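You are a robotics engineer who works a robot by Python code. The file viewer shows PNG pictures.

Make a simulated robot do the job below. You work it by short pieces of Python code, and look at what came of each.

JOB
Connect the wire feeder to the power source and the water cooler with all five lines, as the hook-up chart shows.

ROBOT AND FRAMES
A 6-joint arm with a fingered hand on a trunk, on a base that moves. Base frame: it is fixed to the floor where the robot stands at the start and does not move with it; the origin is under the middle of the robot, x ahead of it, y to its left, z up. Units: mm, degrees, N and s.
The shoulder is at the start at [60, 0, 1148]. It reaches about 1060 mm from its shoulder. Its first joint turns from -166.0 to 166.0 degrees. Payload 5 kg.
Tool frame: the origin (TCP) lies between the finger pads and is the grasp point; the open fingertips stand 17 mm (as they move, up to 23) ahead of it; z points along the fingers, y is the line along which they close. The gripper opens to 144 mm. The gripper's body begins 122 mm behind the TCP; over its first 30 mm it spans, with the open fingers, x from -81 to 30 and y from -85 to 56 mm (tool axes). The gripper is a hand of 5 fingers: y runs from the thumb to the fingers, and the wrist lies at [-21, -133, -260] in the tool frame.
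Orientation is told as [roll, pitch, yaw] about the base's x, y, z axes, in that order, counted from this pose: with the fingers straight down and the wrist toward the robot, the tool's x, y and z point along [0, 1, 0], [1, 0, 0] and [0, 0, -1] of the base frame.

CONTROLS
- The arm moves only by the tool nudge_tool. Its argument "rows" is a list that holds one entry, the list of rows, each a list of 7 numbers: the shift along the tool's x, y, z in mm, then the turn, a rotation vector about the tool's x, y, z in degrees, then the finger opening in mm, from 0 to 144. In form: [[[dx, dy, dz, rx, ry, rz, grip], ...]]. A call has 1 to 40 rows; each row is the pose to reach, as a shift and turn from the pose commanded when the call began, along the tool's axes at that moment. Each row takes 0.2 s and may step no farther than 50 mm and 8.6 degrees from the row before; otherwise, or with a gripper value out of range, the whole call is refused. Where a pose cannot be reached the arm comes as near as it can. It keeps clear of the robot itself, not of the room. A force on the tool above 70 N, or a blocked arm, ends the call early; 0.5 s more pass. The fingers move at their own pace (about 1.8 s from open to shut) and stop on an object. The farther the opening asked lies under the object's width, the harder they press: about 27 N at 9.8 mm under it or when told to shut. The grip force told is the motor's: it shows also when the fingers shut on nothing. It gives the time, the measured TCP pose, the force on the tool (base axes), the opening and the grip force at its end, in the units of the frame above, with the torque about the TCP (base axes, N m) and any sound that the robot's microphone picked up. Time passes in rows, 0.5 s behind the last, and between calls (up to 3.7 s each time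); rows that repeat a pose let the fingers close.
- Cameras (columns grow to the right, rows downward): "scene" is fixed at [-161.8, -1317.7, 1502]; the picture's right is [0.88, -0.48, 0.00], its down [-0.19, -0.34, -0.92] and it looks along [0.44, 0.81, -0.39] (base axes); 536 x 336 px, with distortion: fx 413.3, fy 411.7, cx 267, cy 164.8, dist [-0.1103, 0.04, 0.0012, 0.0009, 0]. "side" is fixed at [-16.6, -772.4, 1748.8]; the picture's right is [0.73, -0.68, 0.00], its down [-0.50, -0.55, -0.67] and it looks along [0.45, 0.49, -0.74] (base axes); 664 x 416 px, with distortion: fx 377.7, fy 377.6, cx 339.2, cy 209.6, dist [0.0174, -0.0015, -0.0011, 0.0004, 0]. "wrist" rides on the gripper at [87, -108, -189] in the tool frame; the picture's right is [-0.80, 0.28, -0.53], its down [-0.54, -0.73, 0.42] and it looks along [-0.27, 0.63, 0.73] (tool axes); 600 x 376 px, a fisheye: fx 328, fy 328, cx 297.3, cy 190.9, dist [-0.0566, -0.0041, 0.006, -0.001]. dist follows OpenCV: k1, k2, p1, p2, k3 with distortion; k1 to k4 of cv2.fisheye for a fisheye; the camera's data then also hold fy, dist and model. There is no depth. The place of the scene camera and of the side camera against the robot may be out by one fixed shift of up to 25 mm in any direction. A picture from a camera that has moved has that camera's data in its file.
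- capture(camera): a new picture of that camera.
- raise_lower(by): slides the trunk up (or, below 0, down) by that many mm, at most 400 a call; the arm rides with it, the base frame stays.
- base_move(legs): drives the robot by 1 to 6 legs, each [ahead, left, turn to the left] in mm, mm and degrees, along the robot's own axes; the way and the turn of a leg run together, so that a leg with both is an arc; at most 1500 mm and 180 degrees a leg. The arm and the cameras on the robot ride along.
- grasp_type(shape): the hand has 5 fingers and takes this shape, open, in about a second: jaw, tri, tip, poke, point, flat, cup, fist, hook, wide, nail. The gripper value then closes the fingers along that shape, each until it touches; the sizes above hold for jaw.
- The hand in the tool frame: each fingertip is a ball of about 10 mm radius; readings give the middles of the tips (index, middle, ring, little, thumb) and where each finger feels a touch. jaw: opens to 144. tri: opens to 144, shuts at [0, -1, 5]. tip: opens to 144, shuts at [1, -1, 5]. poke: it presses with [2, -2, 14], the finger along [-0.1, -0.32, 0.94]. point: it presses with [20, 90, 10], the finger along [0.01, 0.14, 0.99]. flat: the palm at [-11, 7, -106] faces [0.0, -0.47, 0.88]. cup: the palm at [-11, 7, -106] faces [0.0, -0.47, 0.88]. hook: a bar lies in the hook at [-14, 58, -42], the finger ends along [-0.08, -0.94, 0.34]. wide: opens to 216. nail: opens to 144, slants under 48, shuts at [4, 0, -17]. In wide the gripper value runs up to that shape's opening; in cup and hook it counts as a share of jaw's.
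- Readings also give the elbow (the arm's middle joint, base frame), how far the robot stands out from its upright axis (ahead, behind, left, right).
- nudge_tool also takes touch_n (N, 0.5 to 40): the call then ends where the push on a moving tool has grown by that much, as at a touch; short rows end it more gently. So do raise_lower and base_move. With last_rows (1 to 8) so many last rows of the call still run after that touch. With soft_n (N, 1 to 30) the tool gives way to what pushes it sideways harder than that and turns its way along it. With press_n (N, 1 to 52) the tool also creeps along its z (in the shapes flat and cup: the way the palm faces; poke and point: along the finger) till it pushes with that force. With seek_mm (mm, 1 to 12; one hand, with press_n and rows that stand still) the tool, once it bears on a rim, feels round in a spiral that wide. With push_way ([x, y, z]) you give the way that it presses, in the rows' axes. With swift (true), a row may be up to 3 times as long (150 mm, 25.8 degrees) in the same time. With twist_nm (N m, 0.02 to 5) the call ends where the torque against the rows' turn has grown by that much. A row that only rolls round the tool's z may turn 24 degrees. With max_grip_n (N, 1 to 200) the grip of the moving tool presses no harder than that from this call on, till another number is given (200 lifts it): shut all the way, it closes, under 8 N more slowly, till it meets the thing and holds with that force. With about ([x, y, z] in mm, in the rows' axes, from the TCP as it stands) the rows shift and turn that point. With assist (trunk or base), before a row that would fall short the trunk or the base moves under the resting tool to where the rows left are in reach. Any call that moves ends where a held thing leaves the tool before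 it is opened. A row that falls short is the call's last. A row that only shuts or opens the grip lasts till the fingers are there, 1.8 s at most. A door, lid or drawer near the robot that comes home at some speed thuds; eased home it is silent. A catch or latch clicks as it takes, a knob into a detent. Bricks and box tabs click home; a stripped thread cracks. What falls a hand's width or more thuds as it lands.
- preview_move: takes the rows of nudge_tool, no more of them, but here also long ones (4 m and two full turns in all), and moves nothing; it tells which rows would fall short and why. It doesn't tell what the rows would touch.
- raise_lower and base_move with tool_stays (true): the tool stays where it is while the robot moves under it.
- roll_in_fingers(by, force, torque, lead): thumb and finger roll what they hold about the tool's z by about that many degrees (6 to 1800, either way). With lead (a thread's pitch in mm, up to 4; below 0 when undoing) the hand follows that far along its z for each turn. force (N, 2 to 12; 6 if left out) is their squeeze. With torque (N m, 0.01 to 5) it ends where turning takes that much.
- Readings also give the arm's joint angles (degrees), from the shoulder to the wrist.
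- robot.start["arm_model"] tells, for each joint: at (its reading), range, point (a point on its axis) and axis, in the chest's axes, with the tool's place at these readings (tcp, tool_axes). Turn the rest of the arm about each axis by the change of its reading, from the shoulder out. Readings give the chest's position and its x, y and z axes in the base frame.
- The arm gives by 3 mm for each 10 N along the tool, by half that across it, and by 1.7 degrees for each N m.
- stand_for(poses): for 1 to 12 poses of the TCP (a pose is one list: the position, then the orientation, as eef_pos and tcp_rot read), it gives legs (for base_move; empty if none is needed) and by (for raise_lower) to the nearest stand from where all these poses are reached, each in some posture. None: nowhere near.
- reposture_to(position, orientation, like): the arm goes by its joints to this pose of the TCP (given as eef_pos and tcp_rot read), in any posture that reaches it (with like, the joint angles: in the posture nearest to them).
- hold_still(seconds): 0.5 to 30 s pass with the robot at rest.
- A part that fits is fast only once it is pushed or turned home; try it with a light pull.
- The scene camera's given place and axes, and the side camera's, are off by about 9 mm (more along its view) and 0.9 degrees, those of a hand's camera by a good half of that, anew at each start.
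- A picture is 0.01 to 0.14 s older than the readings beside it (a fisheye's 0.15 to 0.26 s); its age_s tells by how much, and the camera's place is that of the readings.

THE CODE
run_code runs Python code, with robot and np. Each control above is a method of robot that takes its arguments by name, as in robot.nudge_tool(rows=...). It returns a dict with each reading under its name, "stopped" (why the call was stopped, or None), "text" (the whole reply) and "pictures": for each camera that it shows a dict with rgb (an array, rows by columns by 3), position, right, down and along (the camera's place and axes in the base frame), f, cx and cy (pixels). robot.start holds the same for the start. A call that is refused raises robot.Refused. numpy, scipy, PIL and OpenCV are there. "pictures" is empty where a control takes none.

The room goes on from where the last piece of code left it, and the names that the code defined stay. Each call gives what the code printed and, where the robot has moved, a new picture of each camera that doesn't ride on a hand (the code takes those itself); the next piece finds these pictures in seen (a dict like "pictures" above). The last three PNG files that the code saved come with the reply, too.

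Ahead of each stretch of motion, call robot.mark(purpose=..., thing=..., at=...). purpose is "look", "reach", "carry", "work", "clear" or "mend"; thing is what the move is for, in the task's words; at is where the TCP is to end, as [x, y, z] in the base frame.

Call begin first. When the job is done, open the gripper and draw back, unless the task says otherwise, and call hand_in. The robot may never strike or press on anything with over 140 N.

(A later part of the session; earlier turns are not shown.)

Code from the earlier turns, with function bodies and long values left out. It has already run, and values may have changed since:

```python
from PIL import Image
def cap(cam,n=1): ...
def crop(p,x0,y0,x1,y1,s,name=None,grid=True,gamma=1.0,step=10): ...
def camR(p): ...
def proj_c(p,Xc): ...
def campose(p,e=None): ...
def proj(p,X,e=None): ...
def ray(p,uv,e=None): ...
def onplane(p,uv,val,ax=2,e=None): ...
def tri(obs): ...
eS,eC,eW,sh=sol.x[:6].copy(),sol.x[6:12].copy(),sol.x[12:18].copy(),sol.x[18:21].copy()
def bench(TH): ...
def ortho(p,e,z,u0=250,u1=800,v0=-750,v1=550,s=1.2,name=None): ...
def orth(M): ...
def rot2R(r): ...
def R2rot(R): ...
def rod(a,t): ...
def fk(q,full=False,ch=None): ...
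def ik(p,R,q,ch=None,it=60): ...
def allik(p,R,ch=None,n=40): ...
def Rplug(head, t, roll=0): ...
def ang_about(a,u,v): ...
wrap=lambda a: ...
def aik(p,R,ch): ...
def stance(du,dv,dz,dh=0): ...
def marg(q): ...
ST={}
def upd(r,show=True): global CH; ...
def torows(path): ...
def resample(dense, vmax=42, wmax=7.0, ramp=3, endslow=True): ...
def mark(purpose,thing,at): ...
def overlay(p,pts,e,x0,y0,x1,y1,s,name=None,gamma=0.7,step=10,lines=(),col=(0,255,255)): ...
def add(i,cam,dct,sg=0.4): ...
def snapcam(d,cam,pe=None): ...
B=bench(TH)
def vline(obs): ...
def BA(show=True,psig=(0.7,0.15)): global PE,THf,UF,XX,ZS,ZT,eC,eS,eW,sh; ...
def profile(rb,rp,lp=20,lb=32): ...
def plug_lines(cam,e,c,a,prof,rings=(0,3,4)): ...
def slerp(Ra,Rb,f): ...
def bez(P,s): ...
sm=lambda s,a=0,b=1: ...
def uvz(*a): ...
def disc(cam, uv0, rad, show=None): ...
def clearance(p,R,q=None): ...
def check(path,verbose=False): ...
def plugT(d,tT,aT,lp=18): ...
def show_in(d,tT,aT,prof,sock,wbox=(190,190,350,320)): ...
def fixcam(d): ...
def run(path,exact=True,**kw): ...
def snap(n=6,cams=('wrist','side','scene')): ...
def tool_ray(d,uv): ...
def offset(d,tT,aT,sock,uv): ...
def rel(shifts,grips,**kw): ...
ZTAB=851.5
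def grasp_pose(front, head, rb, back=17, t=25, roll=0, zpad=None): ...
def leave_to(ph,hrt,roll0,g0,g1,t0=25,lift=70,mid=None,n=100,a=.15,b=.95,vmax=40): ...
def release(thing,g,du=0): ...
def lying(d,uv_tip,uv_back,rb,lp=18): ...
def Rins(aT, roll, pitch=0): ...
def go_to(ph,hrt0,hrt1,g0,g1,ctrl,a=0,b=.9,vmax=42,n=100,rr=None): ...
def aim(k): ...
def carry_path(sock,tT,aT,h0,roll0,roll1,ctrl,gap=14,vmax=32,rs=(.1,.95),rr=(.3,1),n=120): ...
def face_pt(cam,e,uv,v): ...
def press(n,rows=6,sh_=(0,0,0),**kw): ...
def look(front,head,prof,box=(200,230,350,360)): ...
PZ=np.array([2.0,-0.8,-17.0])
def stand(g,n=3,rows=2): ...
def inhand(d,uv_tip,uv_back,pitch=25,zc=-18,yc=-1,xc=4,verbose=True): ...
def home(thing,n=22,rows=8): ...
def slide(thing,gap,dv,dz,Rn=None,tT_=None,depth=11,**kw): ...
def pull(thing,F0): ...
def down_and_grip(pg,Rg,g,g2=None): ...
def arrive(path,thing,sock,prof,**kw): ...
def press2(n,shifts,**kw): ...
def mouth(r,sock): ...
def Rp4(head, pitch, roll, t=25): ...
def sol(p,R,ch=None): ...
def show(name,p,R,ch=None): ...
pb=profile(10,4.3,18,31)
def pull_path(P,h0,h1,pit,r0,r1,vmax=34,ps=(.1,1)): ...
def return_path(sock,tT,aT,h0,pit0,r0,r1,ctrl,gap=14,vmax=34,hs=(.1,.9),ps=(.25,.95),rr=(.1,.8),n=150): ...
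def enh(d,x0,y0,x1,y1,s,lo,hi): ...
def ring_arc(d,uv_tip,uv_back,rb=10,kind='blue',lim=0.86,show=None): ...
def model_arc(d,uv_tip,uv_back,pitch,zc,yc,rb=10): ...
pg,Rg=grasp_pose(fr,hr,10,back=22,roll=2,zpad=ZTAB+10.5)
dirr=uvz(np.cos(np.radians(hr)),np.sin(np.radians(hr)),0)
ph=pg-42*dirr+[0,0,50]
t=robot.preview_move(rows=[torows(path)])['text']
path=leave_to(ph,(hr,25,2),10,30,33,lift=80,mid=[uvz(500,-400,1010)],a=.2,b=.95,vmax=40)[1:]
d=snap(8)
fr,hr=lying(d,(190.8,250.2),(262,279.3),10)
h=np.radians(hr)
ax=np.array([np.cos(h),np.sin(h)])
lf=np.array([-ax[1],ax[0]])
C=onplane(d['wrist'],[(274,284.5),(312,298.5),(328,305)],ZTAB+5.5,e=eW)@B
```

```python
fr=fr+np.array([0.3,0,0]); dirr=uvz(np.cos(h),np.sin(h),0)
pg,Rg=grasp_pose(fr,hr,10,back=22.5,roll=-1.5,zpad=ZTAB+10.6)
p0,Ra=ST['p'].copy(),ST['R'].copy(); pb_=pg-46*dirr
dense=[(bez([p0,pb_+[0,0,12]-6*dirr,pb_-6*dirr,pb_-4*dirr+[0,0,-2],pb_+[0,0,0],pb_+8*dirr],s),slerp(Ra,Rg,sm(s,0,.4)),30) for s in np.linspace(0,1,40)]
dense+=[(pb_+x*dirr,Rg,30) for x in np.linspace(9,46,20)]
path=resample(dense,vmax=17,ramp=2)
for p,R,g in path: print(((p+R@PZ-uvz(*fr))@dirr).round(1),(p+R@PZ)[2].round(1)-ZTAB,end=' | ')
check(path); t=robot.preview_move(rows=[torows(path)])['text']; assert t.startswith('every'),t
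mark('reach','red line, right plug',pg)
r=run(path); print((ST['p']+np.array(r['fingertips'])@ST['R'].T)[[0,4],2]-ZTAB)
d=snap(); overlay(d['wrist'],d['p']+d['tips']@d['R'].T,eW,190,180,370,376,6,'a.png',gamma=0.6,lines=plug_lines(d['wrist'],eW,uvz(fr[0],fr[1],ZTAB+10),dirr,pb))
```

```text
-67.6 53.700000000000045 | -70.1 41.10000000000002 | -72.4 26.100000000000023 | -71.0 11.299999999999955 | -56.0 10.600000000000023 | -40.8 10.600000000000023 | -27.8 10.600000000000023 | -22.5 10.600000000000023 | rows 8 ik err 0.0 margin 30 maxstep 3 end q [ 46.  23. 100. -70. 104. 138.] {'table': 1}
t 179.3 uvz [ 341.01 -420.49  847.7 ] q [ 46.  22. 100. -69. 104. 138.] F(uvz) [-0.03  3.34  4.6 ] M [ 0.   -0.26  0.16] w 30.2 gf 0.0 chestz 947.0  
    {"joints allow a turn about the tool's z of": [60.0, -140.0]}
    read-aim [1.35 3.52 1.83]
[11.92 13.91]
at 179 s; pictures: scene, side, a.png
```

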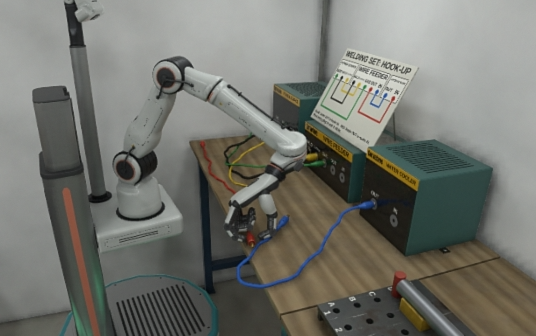

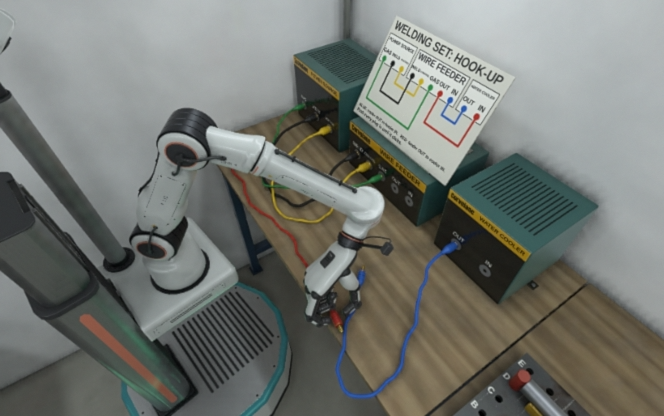

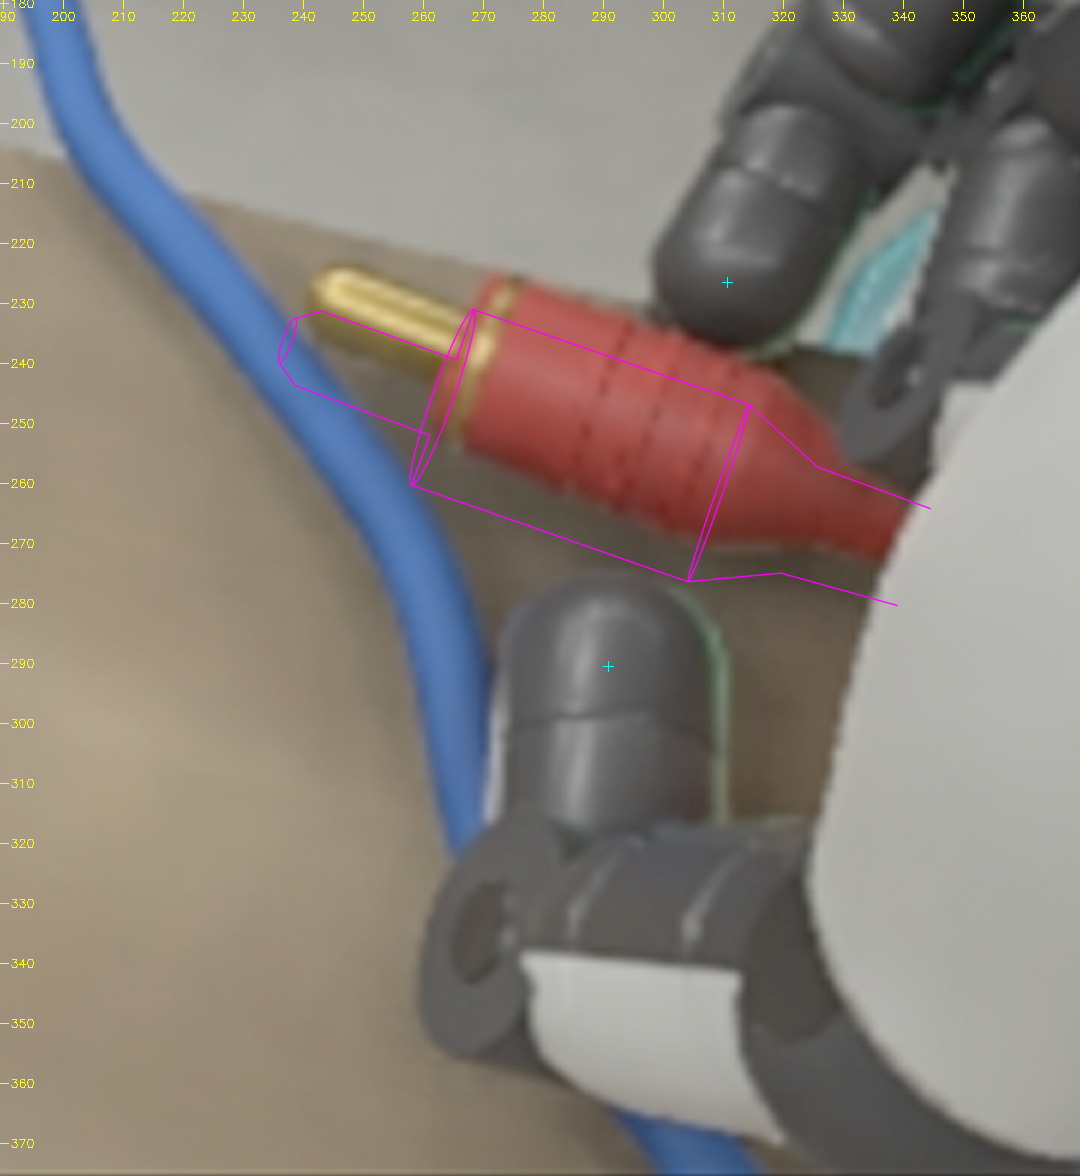

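```python
d=snap(8)
fr2,hr2=lying(d,(241,227.8),(337,267),10)
pg2,Rg2=grasp_pose(fr2,hr2,10,back=22.5,roll=2.5,zpad=ZTAB+10.2)
print('cmd',pg@B,'meas',ST['p']@B,'new',pg2@B)
ST['p'],ST['R']=pg.copy(),Rg.copy()   # rows count from the commanded pose
path=[(pg2+[0,0,1],Rg2,28),(pg2,Rg2,24)]+[(pg2,Rg2,0)]*4
mark('reach','red line, right plug',pg2)
r=run(path,max_grip_n=200); print(r['fingertips'][0],r['fingertips'][4],(ST['p']+np.array(r['fingertips'])@ST['R'].T)[[0,4],2]-ZTAB)
d=snap(8); overlay(d['wrist'],d['p']+d['tips']@d['R'].T,eW,220,180,370,350,7,'a.png',gamma=0.6)
```

```text
front [ 332.99 -440.79  861.5 ] head -100.6
cmd [ 339.67 -424.01  845.87] meas [ 340.91 -420.45  847.53] new [ 336.05 -423.94  845.43]
t 181.0 uvz [ 336.21 -421.47  845.  ] q [ 47.  21. 101. -66. 102. 141.] F(uvz) [0.48 0.79 3.1 ] M [ 0.02 -0.01  0.02] w 16.3 gf 27.3 chestz 947.0  
    {'mean force': [0.73, 0.45, 2.29], 'touch': [[4.4, 9.6, -16.8], None, None, None, [2.4, -8.3, -16.8]], "joints allow a turn about the tool's z of": [50.0, -140.0]}
    read-aim [ 0.16  2.47 -0.43]
[4.6, 17.1, -18.1] [4.4, -17.3, -19.4] [11.34 13.9 ]
at 181 s; pictures: scene, side, a.png
```

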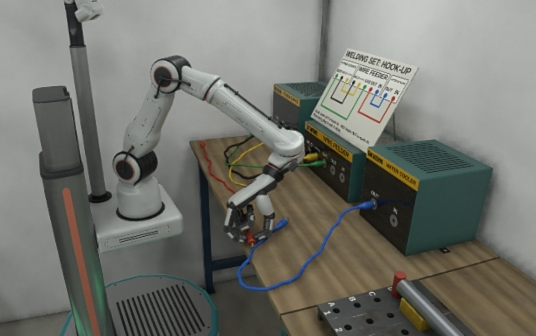

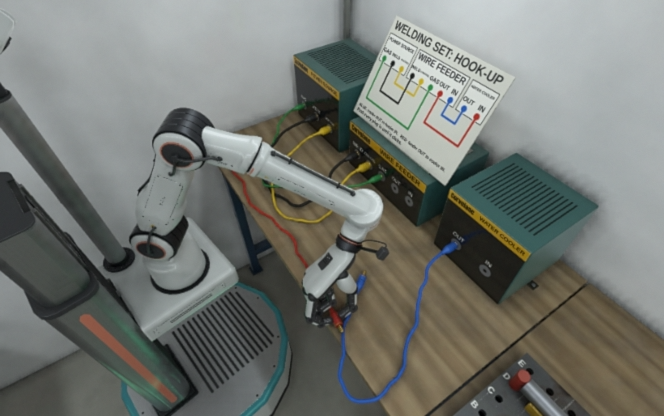

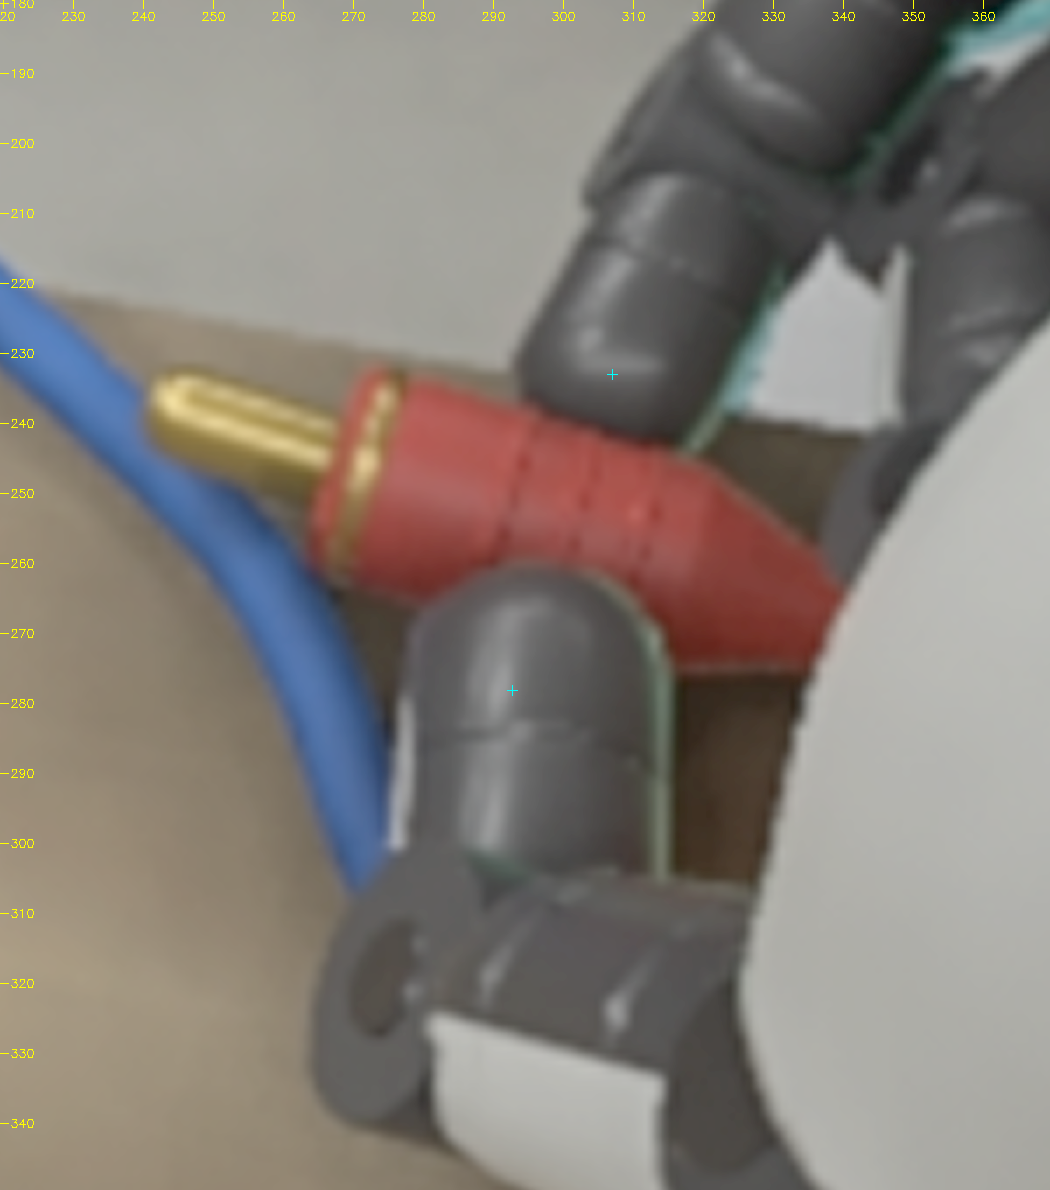

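```python
d0r=d
for zc in(-14,-15,-16):
    tT,aT=inhand(d,(240.5,236.9),(338.5,269.3),pitch=25,zc=zc,yc=0); print((d['p']+d['R']@tT)@B)
tT,aT=inhand(d,(240.5,236.4),(338.5,269.6),pitch=24,zc=-15.5,yc=0)
path=carry_path('fO',tT,aT,hr2,2.5,18,lambda p0,pe:[p0+uvz(0,10,90),uvz(420,-330,1010),uvz(560,-230,1010),pe+uvz(-55,0,20)],rs=(.12,.92),rr=(.2,.9),vmax=32)
check(path,True); print([int(np.linalg.norm(p+R@(tT-aT*71)-uvz(356,335,858))) for p,R,g in path])
print(robot.preview_move(rows=[torows(path)])['text'])
```

```text
tip [38.82 -0.07  1.87] axis [ 0.91 -0.01  0.42] yaw -0.7 at pinch [  4.     0.37 -14.36]
[ 329.07 -458.03  859.79]
tip [38.96 -0.4   1.25] axis [ 0.91 -0.01  0.42] yaw -0.7 at pinch [  4.     0.05 -15.05]
[ 329.39 -457.95  860.43]
tip [39.1  -0.73  0.64] axis [ 0.91 -0.01  0.42] yaw -0.7 at pinch [  4.    -0.28 -15.73]
[ 329.71 -457.88  861.06]
tip [39.31 -0.59  0.32] axis [ 0.91 -0.01  0.41] yaw -0.7 at pinch [  4.   -0.1 -15.4]
[ 336.41 -421.73  852.3 ] [ 47.  21. 100. -66. 103. 141.] {'table': 8}
[ 338.61 -417.96  869.02] [ 47.  20.  99. -67. 105. 139.] {'table': 25}
[ 346.49 -408.49  893.5 ] [ 45.  18.  98. -69. 110. 136.] {'table': 49}
[ 360.14 -394.42  916.83] [ 43.  17.  96. -70. 114. 133.] {}
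[ 377.35 -378.03  935.93] [ 40.  15.  96. -72. 116. 130.] {}
[ 396.78 -360.41  950.99] [ 37.  12.  97. -72. 114. 127.] {}
[ 415.14 -344.28  961.29] [ 34.  10.  98. -72. 112. 125.] {}
[ 432.23 -329.6   968.32] [ 32.   7. 100. -71. 108. 124.] {}
[ 448.52 -315.85  973.11] [ 30.   5. 102. -69. 104. 122.] {}
[ 464.25 -302.78  976.15] [ 28.   3. 103. -67. 100. 120.] {}
[ 479.58 -290.21  977.72] [ 27.   1. 105. -65.  95. 118.] {}
[ 494.62 -278.05  977.98] [ 26.  -0. 106. -63.  90. 116.] {}
[ 509.47 -266.22  976.99] [ 26.  -1. 107. -60.  85. 113.] {}
[ 524.23 -254.66  974.77] [ 26.  -2. 108. -57.  79. 109.] {}
[ 539.03 -243.32  971.28] [ 26.  -3. 109. -54.  74. 105.] {}
[ 554.08 -232.12  966.38] [ 26.  -3. 110. -50.  69. 100.] {}
[ 569.74 -220.95  959.79] [ 27.  -2. 110. -45.  64.  95.] {}
[ 586.85 -209.58  950.82] [ 27.  -1. 109. -40.  60.  89.] {}
[ 608.11 -197.47  937.46] [ 28.   2. 108. -35.  55.  83.] {}
[ 629.8  -188.98  922.94] [ 27.   5. 106. -34.  53.  81.] {}
[ 644.69 -186.36  914.58] [ 26.   8. 104. -34.  52.  83.] {'feeder': 52}
[ 651.25 -186.1   911.83] [ 26.   9. 103. -34.  52.  83.] {'feeder': 45}
rows 22 ik err 0.0 margin 31 maxstep 6 end q [ 26.   9. 103. -34.  52.  83.] {'feeder': 45, 'table': 8}
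[722, 718, 710, 698, 684, 670, 657, 646, 637, 628, 621, 614, 608, 602, 598, 593, 590, 587, 585, 585, 588, 590]
every row is in reach
fingertips at the last pose, as now bent (base frame): [[607.0, -310.0, 923.0], [567.0, -298.0, 979.0], [543.0, -290.0, 980.0], [524.0, -287.0, 980.0], [611.0, -278.0, 934.0]]
at 181 s; pictures: scene, side
```

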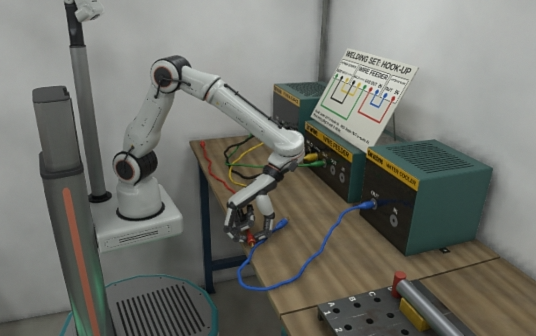

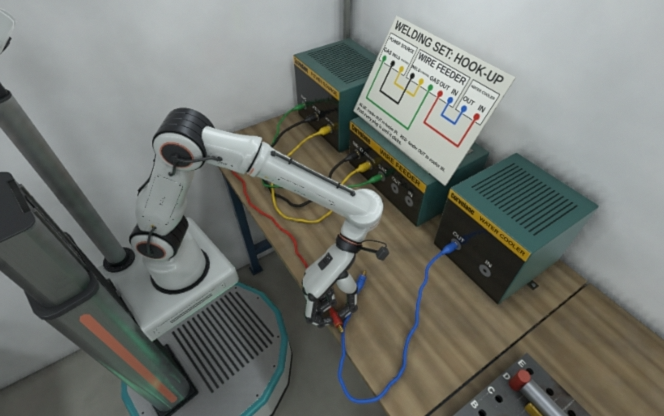

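```python
tT,aT=inhand(d,(240.5,236.4),(338.5,269.6),pitch=24,zc=-16.2,yc=-0.3)
path=carry_path('fO',tT,aT,hr2,2.5,20,lambda p0,pe:[p0+uvz(5,12,85),uvz(440,-375,1000),uvz(580,-270,1000),pe+uvz(-45,0,18)],rs=(.12,.92),rr=(.2,.9),vmax=32)
check(path); print([int(np.linalg.norm(p+R@(tT-aT*71)-uvz(356,335,858))) for p,R,g in path])
d=arrive(path,'red line, right plug to wire feeder OUT','fO',pb,max_grip_n=200)
```

```text
tip [39.45 -0.91 -0.29] axis [ 0.91 -0.01  0.41] yaw -0.7 at pinch [  4.    -0.43 -16.08]
rows 21 ik err 0.0 margin 31 maxstep 7 end q [ 27.   9. 103. -31.  53.  81.] {'feeder': 45, 'table': 8}
[721, 719, 713, 704, 694, 683, 674, 666, 658, 650, 643, 636, 630, 623, 617, 610, 603, 596, 589, 588, 590]
t 185.8 uvz [ 652.06 -186.85  908.7 ] q [ 26.  10. 103. -31.  53.  81.] F(uvz) [-1.17  0.32  0.2 ] M [-0.01  0.02 -0.03] w 14.1 gf 26.6 chestz 947.0  
    {'touch': [[4.3, 10.1, -16.1], None, None, None, [1.8, -9.1, -16.1]], "joints allow a turn about the tool's z of": [170.0, -30.0]}
    read-aim [ 0.69 -1.17 -2.61]
[[4.5, 17.1, -16.5], [-12.3, -2.6, -82.8], [-35.1, -5.8, -92.2], [-52.4, -7.8, -100.0], [3.0, -17.4, -18.2]]
at 189 s; pictures: scene, side, a.png, b.png, c.png
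```

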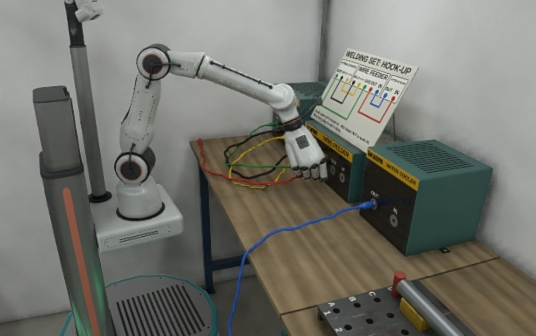

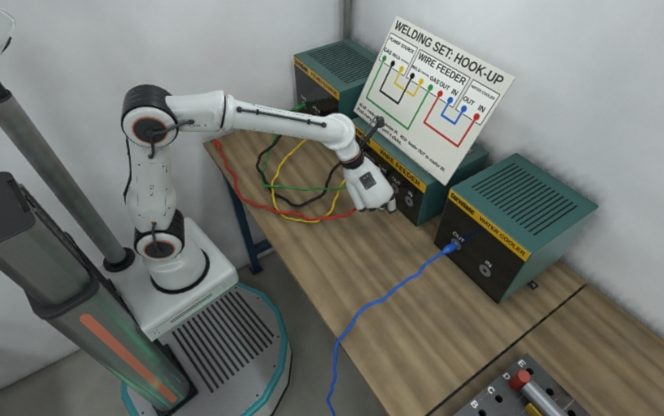

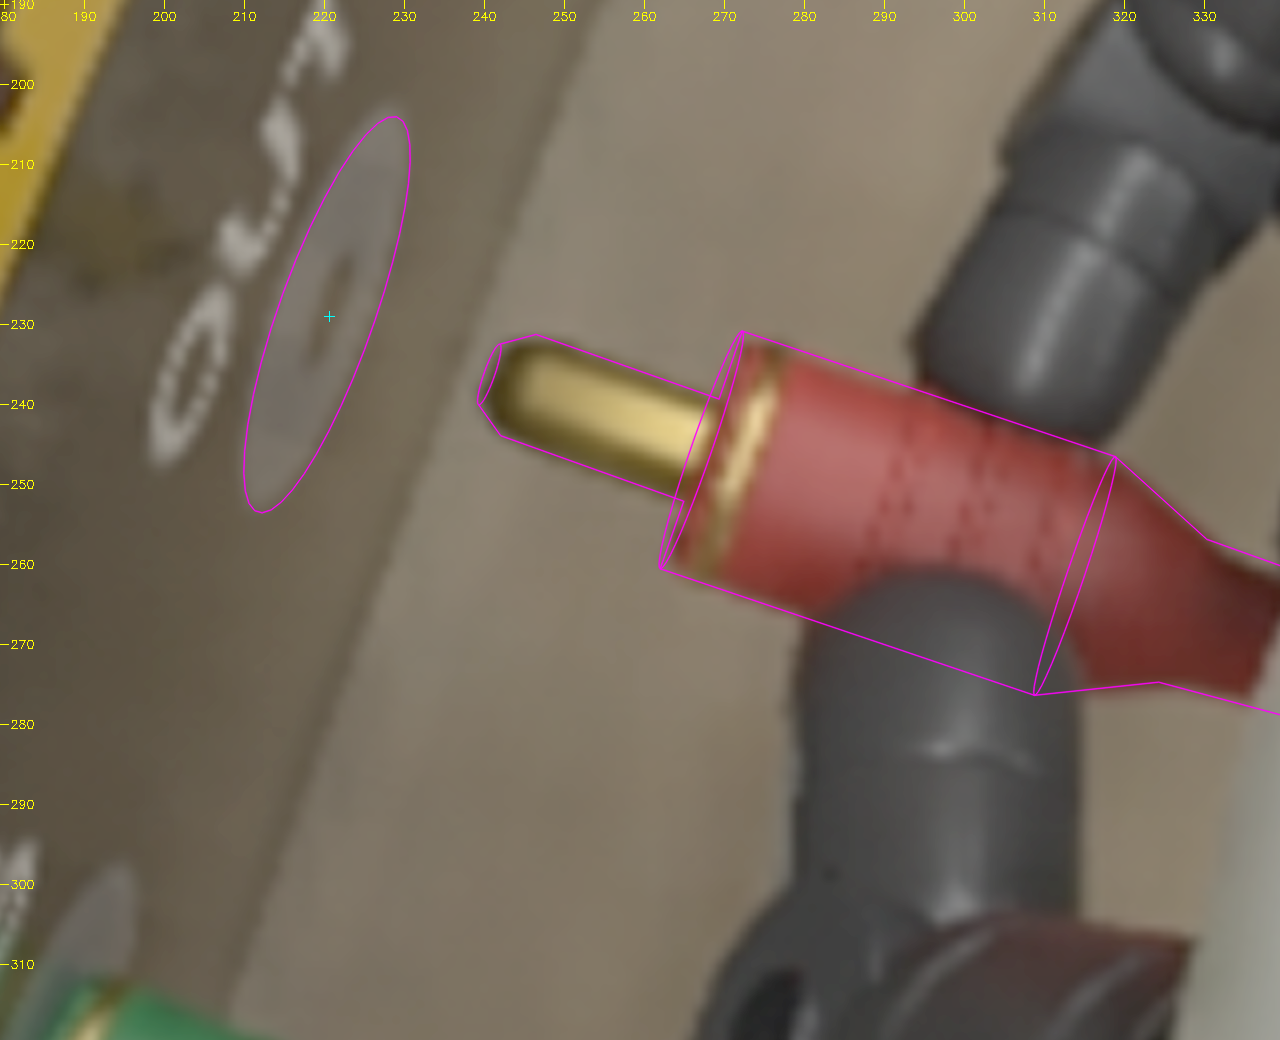

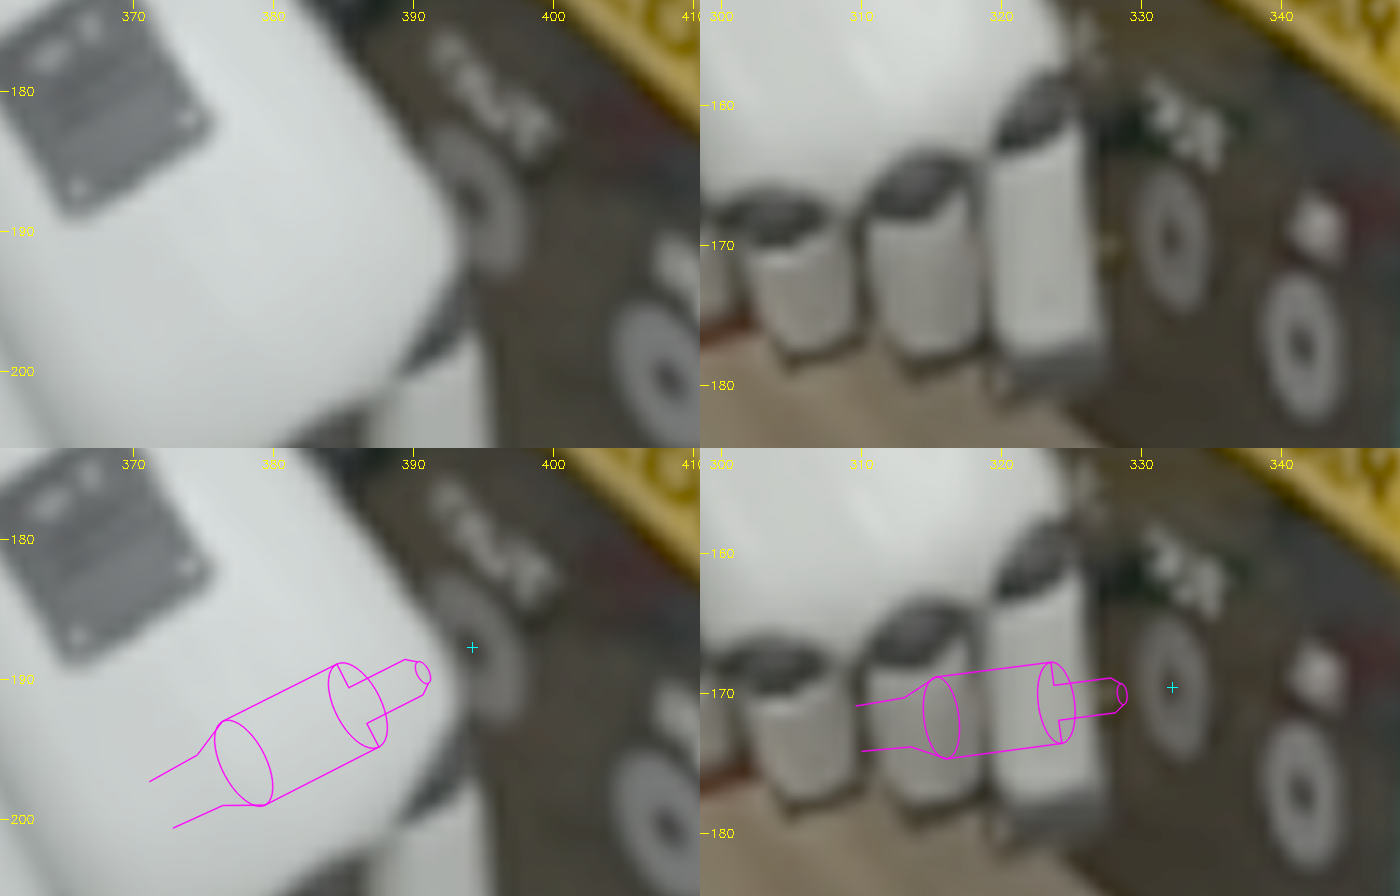

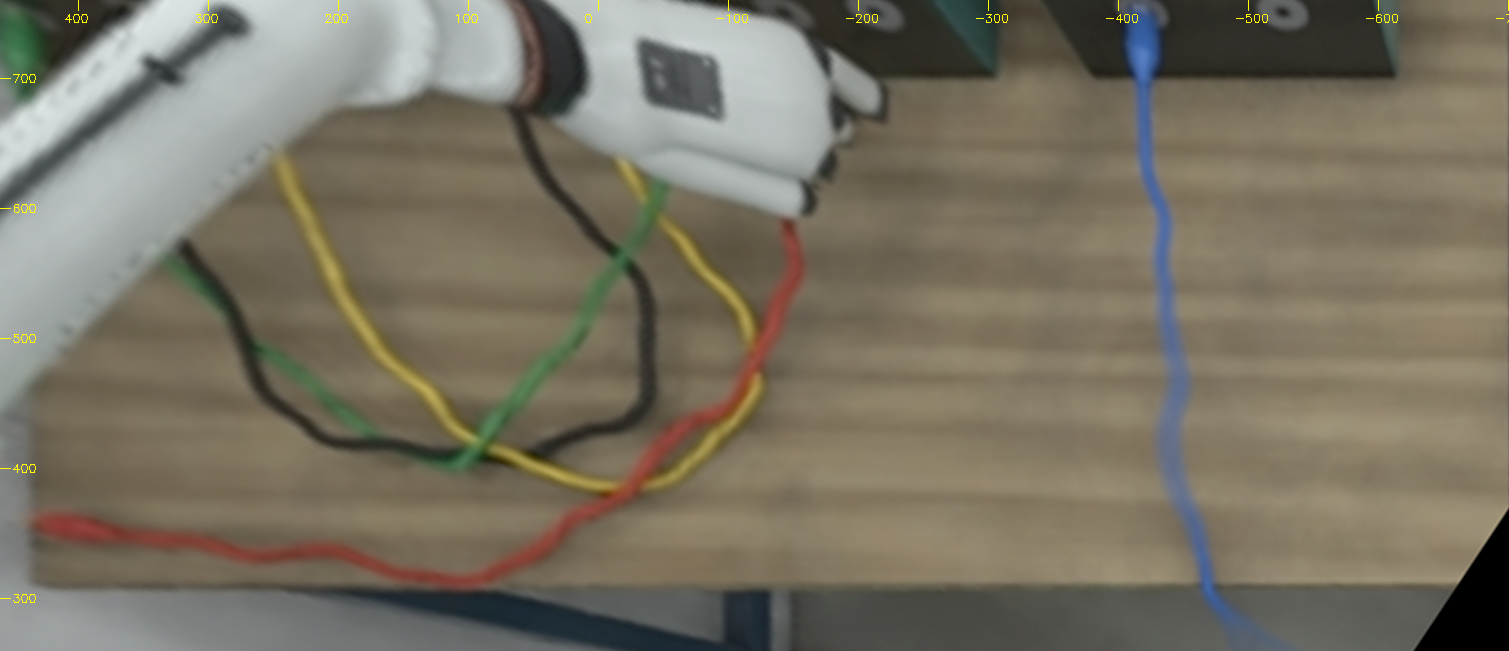

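```python
print(r['text'][-300:] if 0 else ST['r'].get('heard'))
d=snap(12)
for pt in(22,24,26):
    tT,aT=inhand(d,(240.4,236.6),(338.0,269.5),pitch=pt,zc=-16,yc=-0.2); offset(d,tT,aT,'fO',(220.7,228.2))
Image.fromarray(enh(d,198,195,258,265,14,35,90)).save('a.png')
print(ST['p']@B, [round(x,2) for x in ring_arc(d,(240.4,236.6),(338,269.5),kind='red')[0]],[round(x,2) for x in ring_arc(d0r,(240.5,236.9),(338.5,269.3),kind='red')[0]])
crop(d['scene'],150,120,450,336,4,'b.png',gamma=0.7,step=50)
```

```text
None
tip [39.75 -1.71 -1.28] axis [ 0.93 -0.03  0.37] yaw -1.8 at pinch [  4.    -0.48 -15.73]
socket seen [ 701.79 -190.93  926.  ] model [ 701.68 -190.82  925.45] tip [ 687.71 -190.2   926.51] axis [1.   0.01 0.04] sock-tip [14.09 -0.73 -0.51]
tip [39.45 -1.    0.06] axis [ 0.91 -0.01  0.41] yaw -0.8 at pinch [  4.    -0.48 -15.73]
socket seen [ 701.79 -190.93  926.  ] model [ 701.68 -190.82  925.45] tip [ 687.96 -190.41  925.  ] axis [ 1.  0. -0.] sock-tip [13.83 -0.52  1.  ]
tip [39.14 -0.28  1.41] axis [0.9  0.01 0.44] yaw 0.3 at pinch [  4.    -0.48 -15.73]
socket seen [ 701.79 -190.93  926.  ] model [ 701.68 -190.82  925.45] tip [ 688.22 -190.62  923.47] axis [ 1.   -0.   -0.04] sock-tip [13.57 -0.31  2.53]
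[ 651.85 -185.53  909.87] [np.float64(33.8), np.float64(-0.0), np.float64(-0.38)] [np.float64(32.74), np.float64(0.02), np.float64(-0.17)]
at 198 s; pictures: a.png, b.png
```

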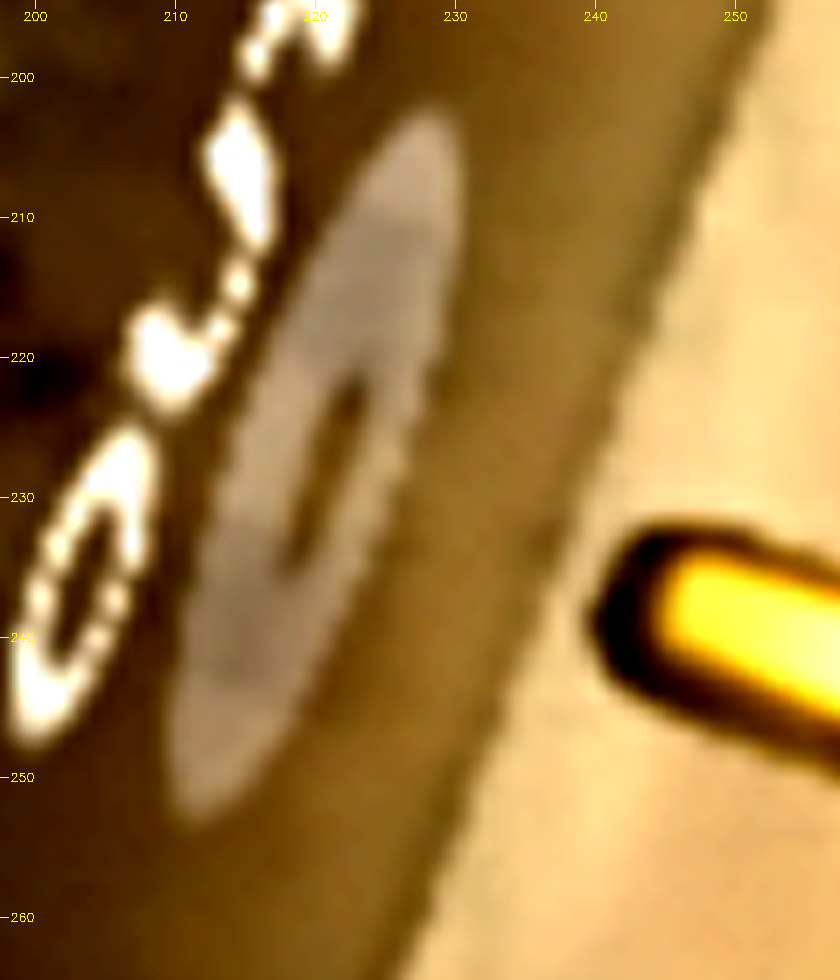

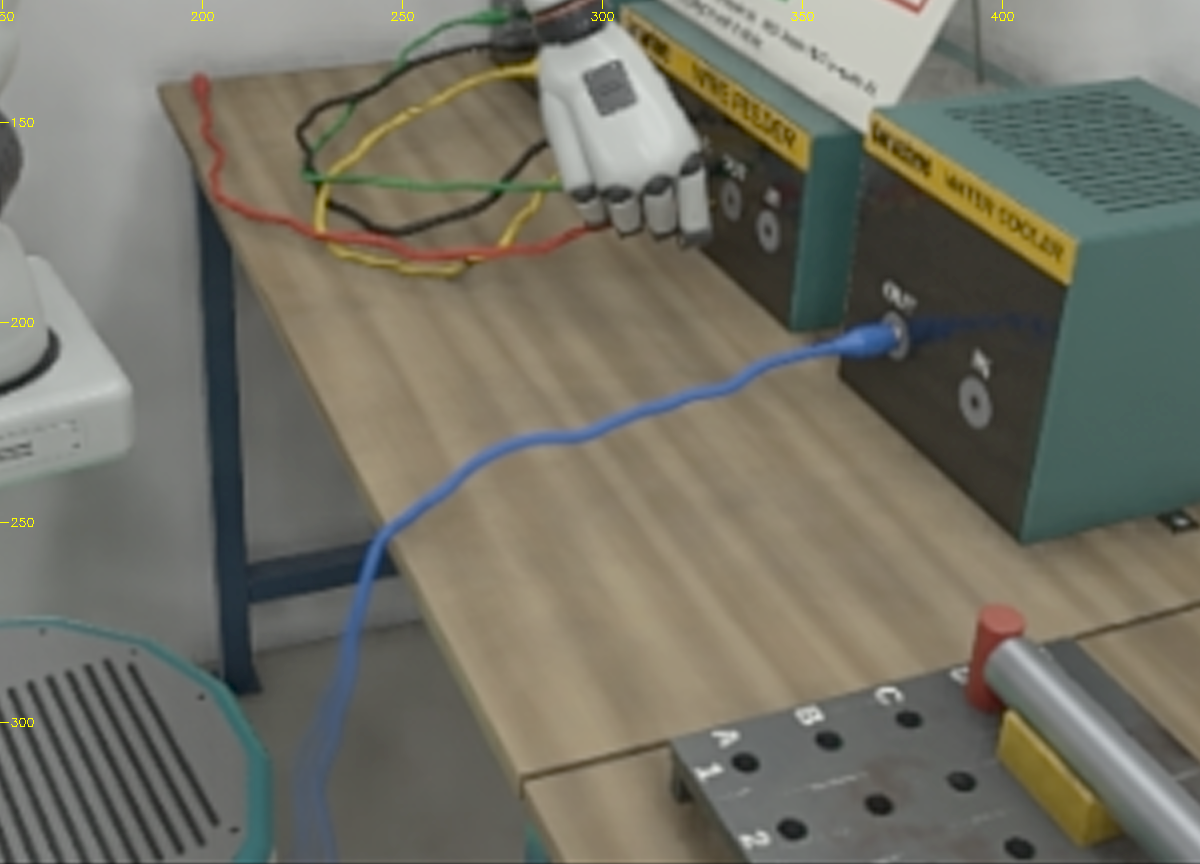

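```python
tT,aT=inhand(d,(240.4,236.9),(338.0,269.5),pitch=24.5,zc=-16,yc=-0.2); offset(d,tT,aT,'fO',(220.5,228.2))
ok=slide('red line, right plug into wire feeder OUT',13.8,-0.3,1.9,Rins(aT,20),tT,depth=12,max_grip_n=200)
if ok:
    home('red line, right plug',22,9)
else:
    d=snap(8); show_in(d,tT,aT,pb,'fO',wbox=(180,190,340,320))
```

```text
tip [39.29 -1.    0.41] axis [ 0.91 -0.01  0.41] yaw -0.7 at pinch [  4.    -0.54 -15.67]
socket seen [ 701.92 -190.88  926.  ] model [ 701.68 -190.82  925.45] tip [ 687.95 -190.28  924.64] axis [ 1.    0.   -0.01] sock-tip [13.96 -0.61  1.36]
t 199.8 uvz [ 676.99 -185.65  911.1 ] q [ 26.  13.  99. -32.  53.  82.] F(uvz) [-4.11  0.35  0.8 ] M [ 0.   -0.13 -0.04] w 14.0 gf 27.0 chestz 947.0  
    {'touch': [[3.8, 10.4, -16.3], None, None, None, [2.6, -9.7, -16.1]], "joints allow a turn about the tool's z of": [160.0, -30.0]}
    read-aim [-0.84  0.02 -0.28]
    depth 11.2 ok [4.5, 17.1, -16.5] [3.0, -17.4, -18.2]
t 201.8 uvz [ 682.02 -186.66  912.2 ] q [ 26.  14.  97. -32.  54.  82.] F(uvz) [-19.97   1.93   2.1 ] M [ 0.   -0.27 -0.19] w 14.4 gf 26.6 chestz 947.7  
    {'mean force': [-14.74, 3.62, 1.24], 'touch': [[2.8, 10.2, -15.4], None, None, None, [-0.6, -9.2, -15.8]], "joints allow a turn about the tool's z of": [160.0, -30.0]}
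    moved [ 5.03 -1.01  1.1 ] [4.5, 17.1, -16.5] [-0.2, -16.7, -18.3]
at 204 s; pictures: scene, side, a.png, b.png
```

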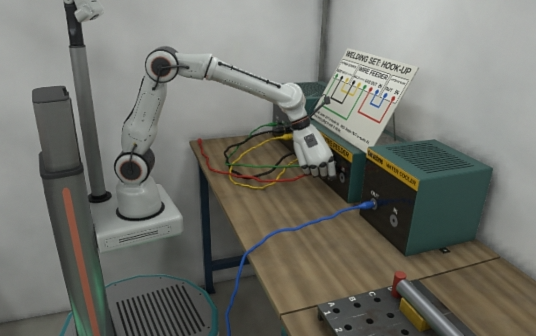

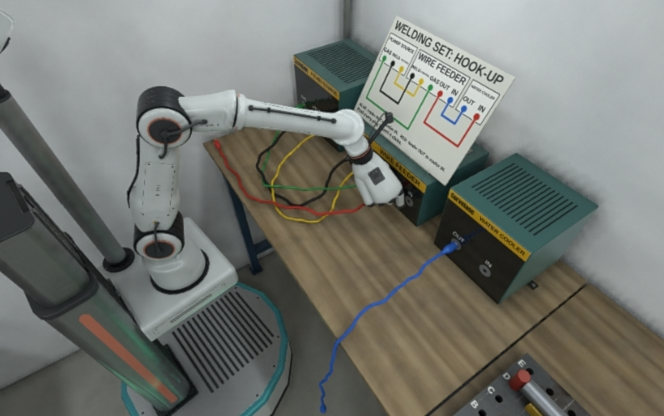

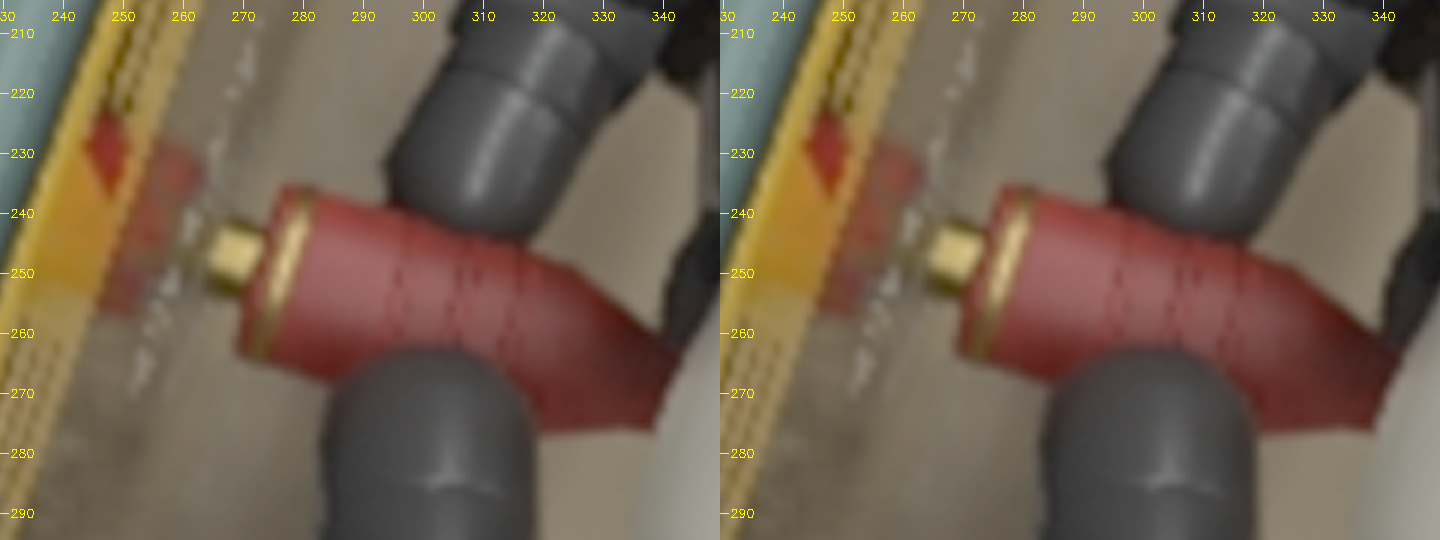

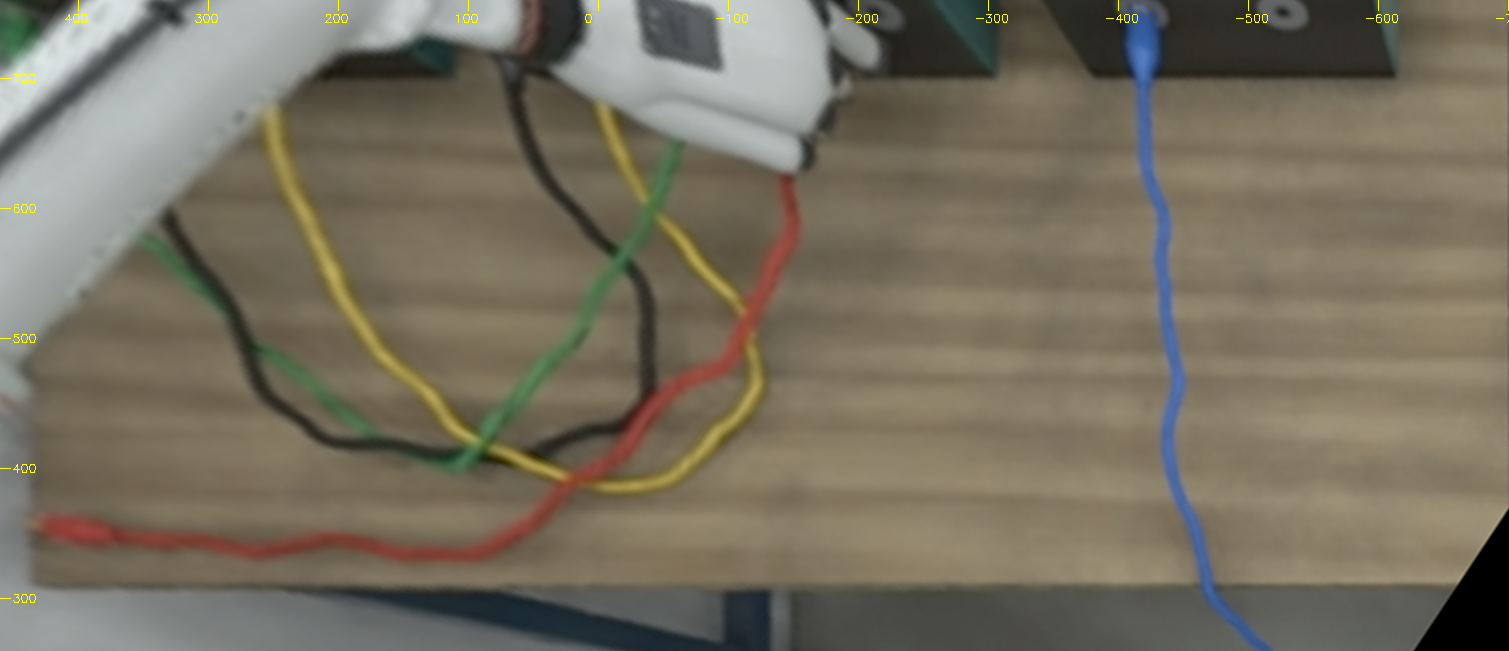

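```python
mark('work','red line, right plug: press home in wire feeder OUT',ST['p']+uvz(6,2,1))
r=press2(25,[(0,2.2*f,1.0*f) for f in (.4,.8,1,1,1,1,1)],max_grip_n=200); d=snap(); a=crop(d['wrist'],230,205,350,295,6,gamma=0.6); b=a
if 'heard' in r:
    r=pull('red line, right plug',-(np.array(r['ft_force'])@B)[0]); d=snap(); b=crop(d['wrist'],230,205,350,295,6,gamma=0.6)
Image.fromarray(np.hstack([a,b])).save('a.png')
```

```text
t 205.3 uvz [ 688.21 -186.77  911.5 ] q [ 25.  15.  96. -32.  54.  82.] F(uvz) [-21.92  -0.41   3.2 ] M [ 0.02 -0.22 -0.21] w 14.7 gf 26.8 chestz 947.7  
    {'mean force': [-19.03, 2.16, 1.2], 'touch': [[3.2, 10.1, -14.9], None, None, None, [-0.7, -8.5, -16.5]], "joints allow a turn about the tool's z of": [160.0, -40.0], 'heard': 'snap'}
    moved [ 5.86 -0.06 -0.76] [4.5, 17.1, -16.5] [0.4, -16.5, -19.8]
t 206.2 uvz [ 685.13 -185.24  913.2 ] q [ 26.  14.  97. -32.  54.  82.] F(uvz) [ 3.68 -4.57 -0.6 ] M [-0.02  0.01  0.02] w 14.3 gf 26.6 chestz 948.1  
    {'touch': [[4.5, 10.0, -15.2], None, None, None, [0.3, -9.4, -15.2]], "joints allow a turn about the tool's z of": [160.0, -30.0]}
    moved [-2.98  1.25  1.64]
at 206 s; pictures: scene, side, a.png
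```

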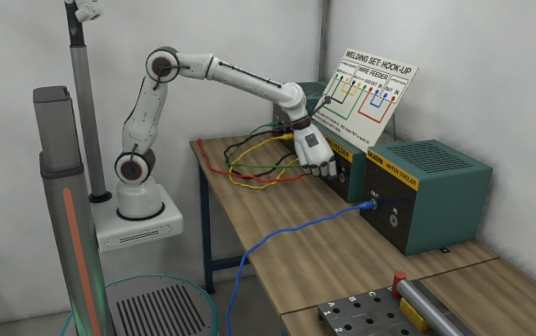

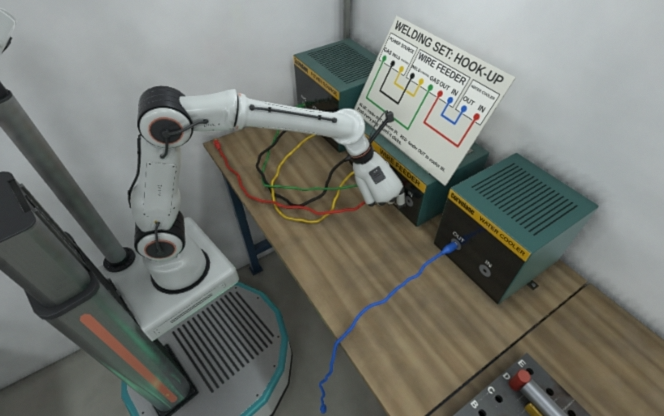

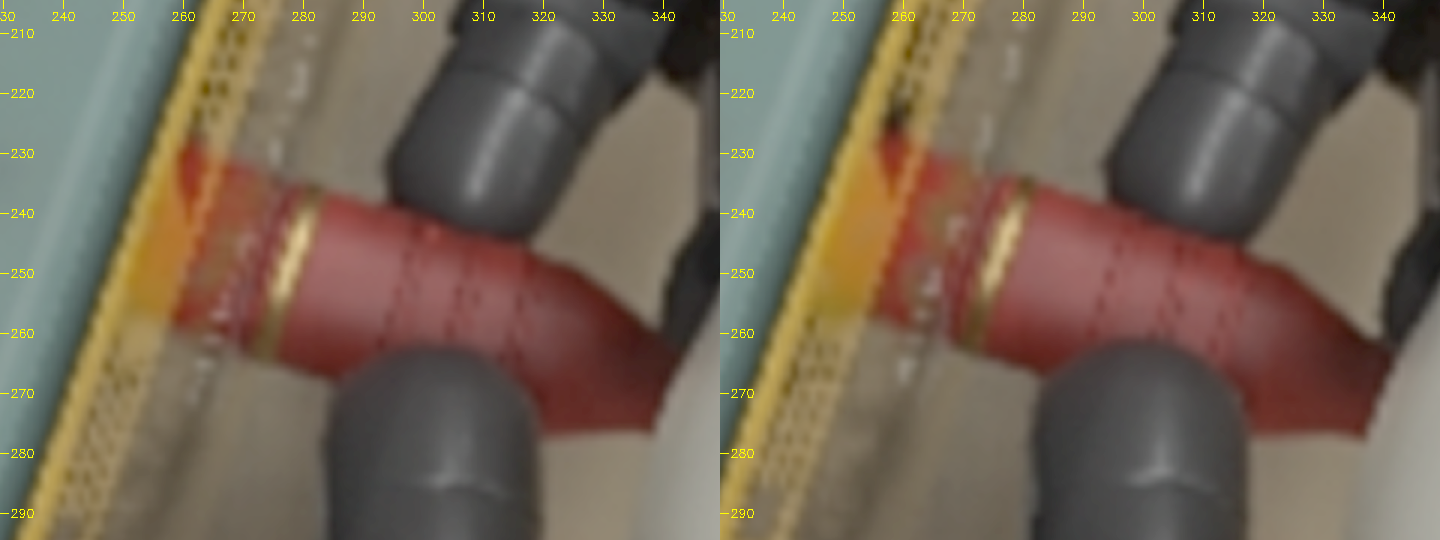

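```python
d=snap(12); dA=d
a=crop(d['side'],270,300,400,416,8,gamma=0.6); b=crop(d['scene'],190,220,320,336,8,gamma=0.6)
Image.fromarray(np.hstack([a,b])).save('a.png')
a=crop(d['side'],190,115,260,185,10,gamma=0.6); b=crop(d['scene'],170,110,240,180,10,gamma=0.6)
Image.fromarray(np.hstack([a,b])).save('b.png')
print(ST['r']['stands out'], ST['r']['robot x, y, heading'])
```

```text
[664.0, 319.0, 319.0, 381.0] [1.1, 2.3, -0.0]
at 206 s; pictures: b.png
```

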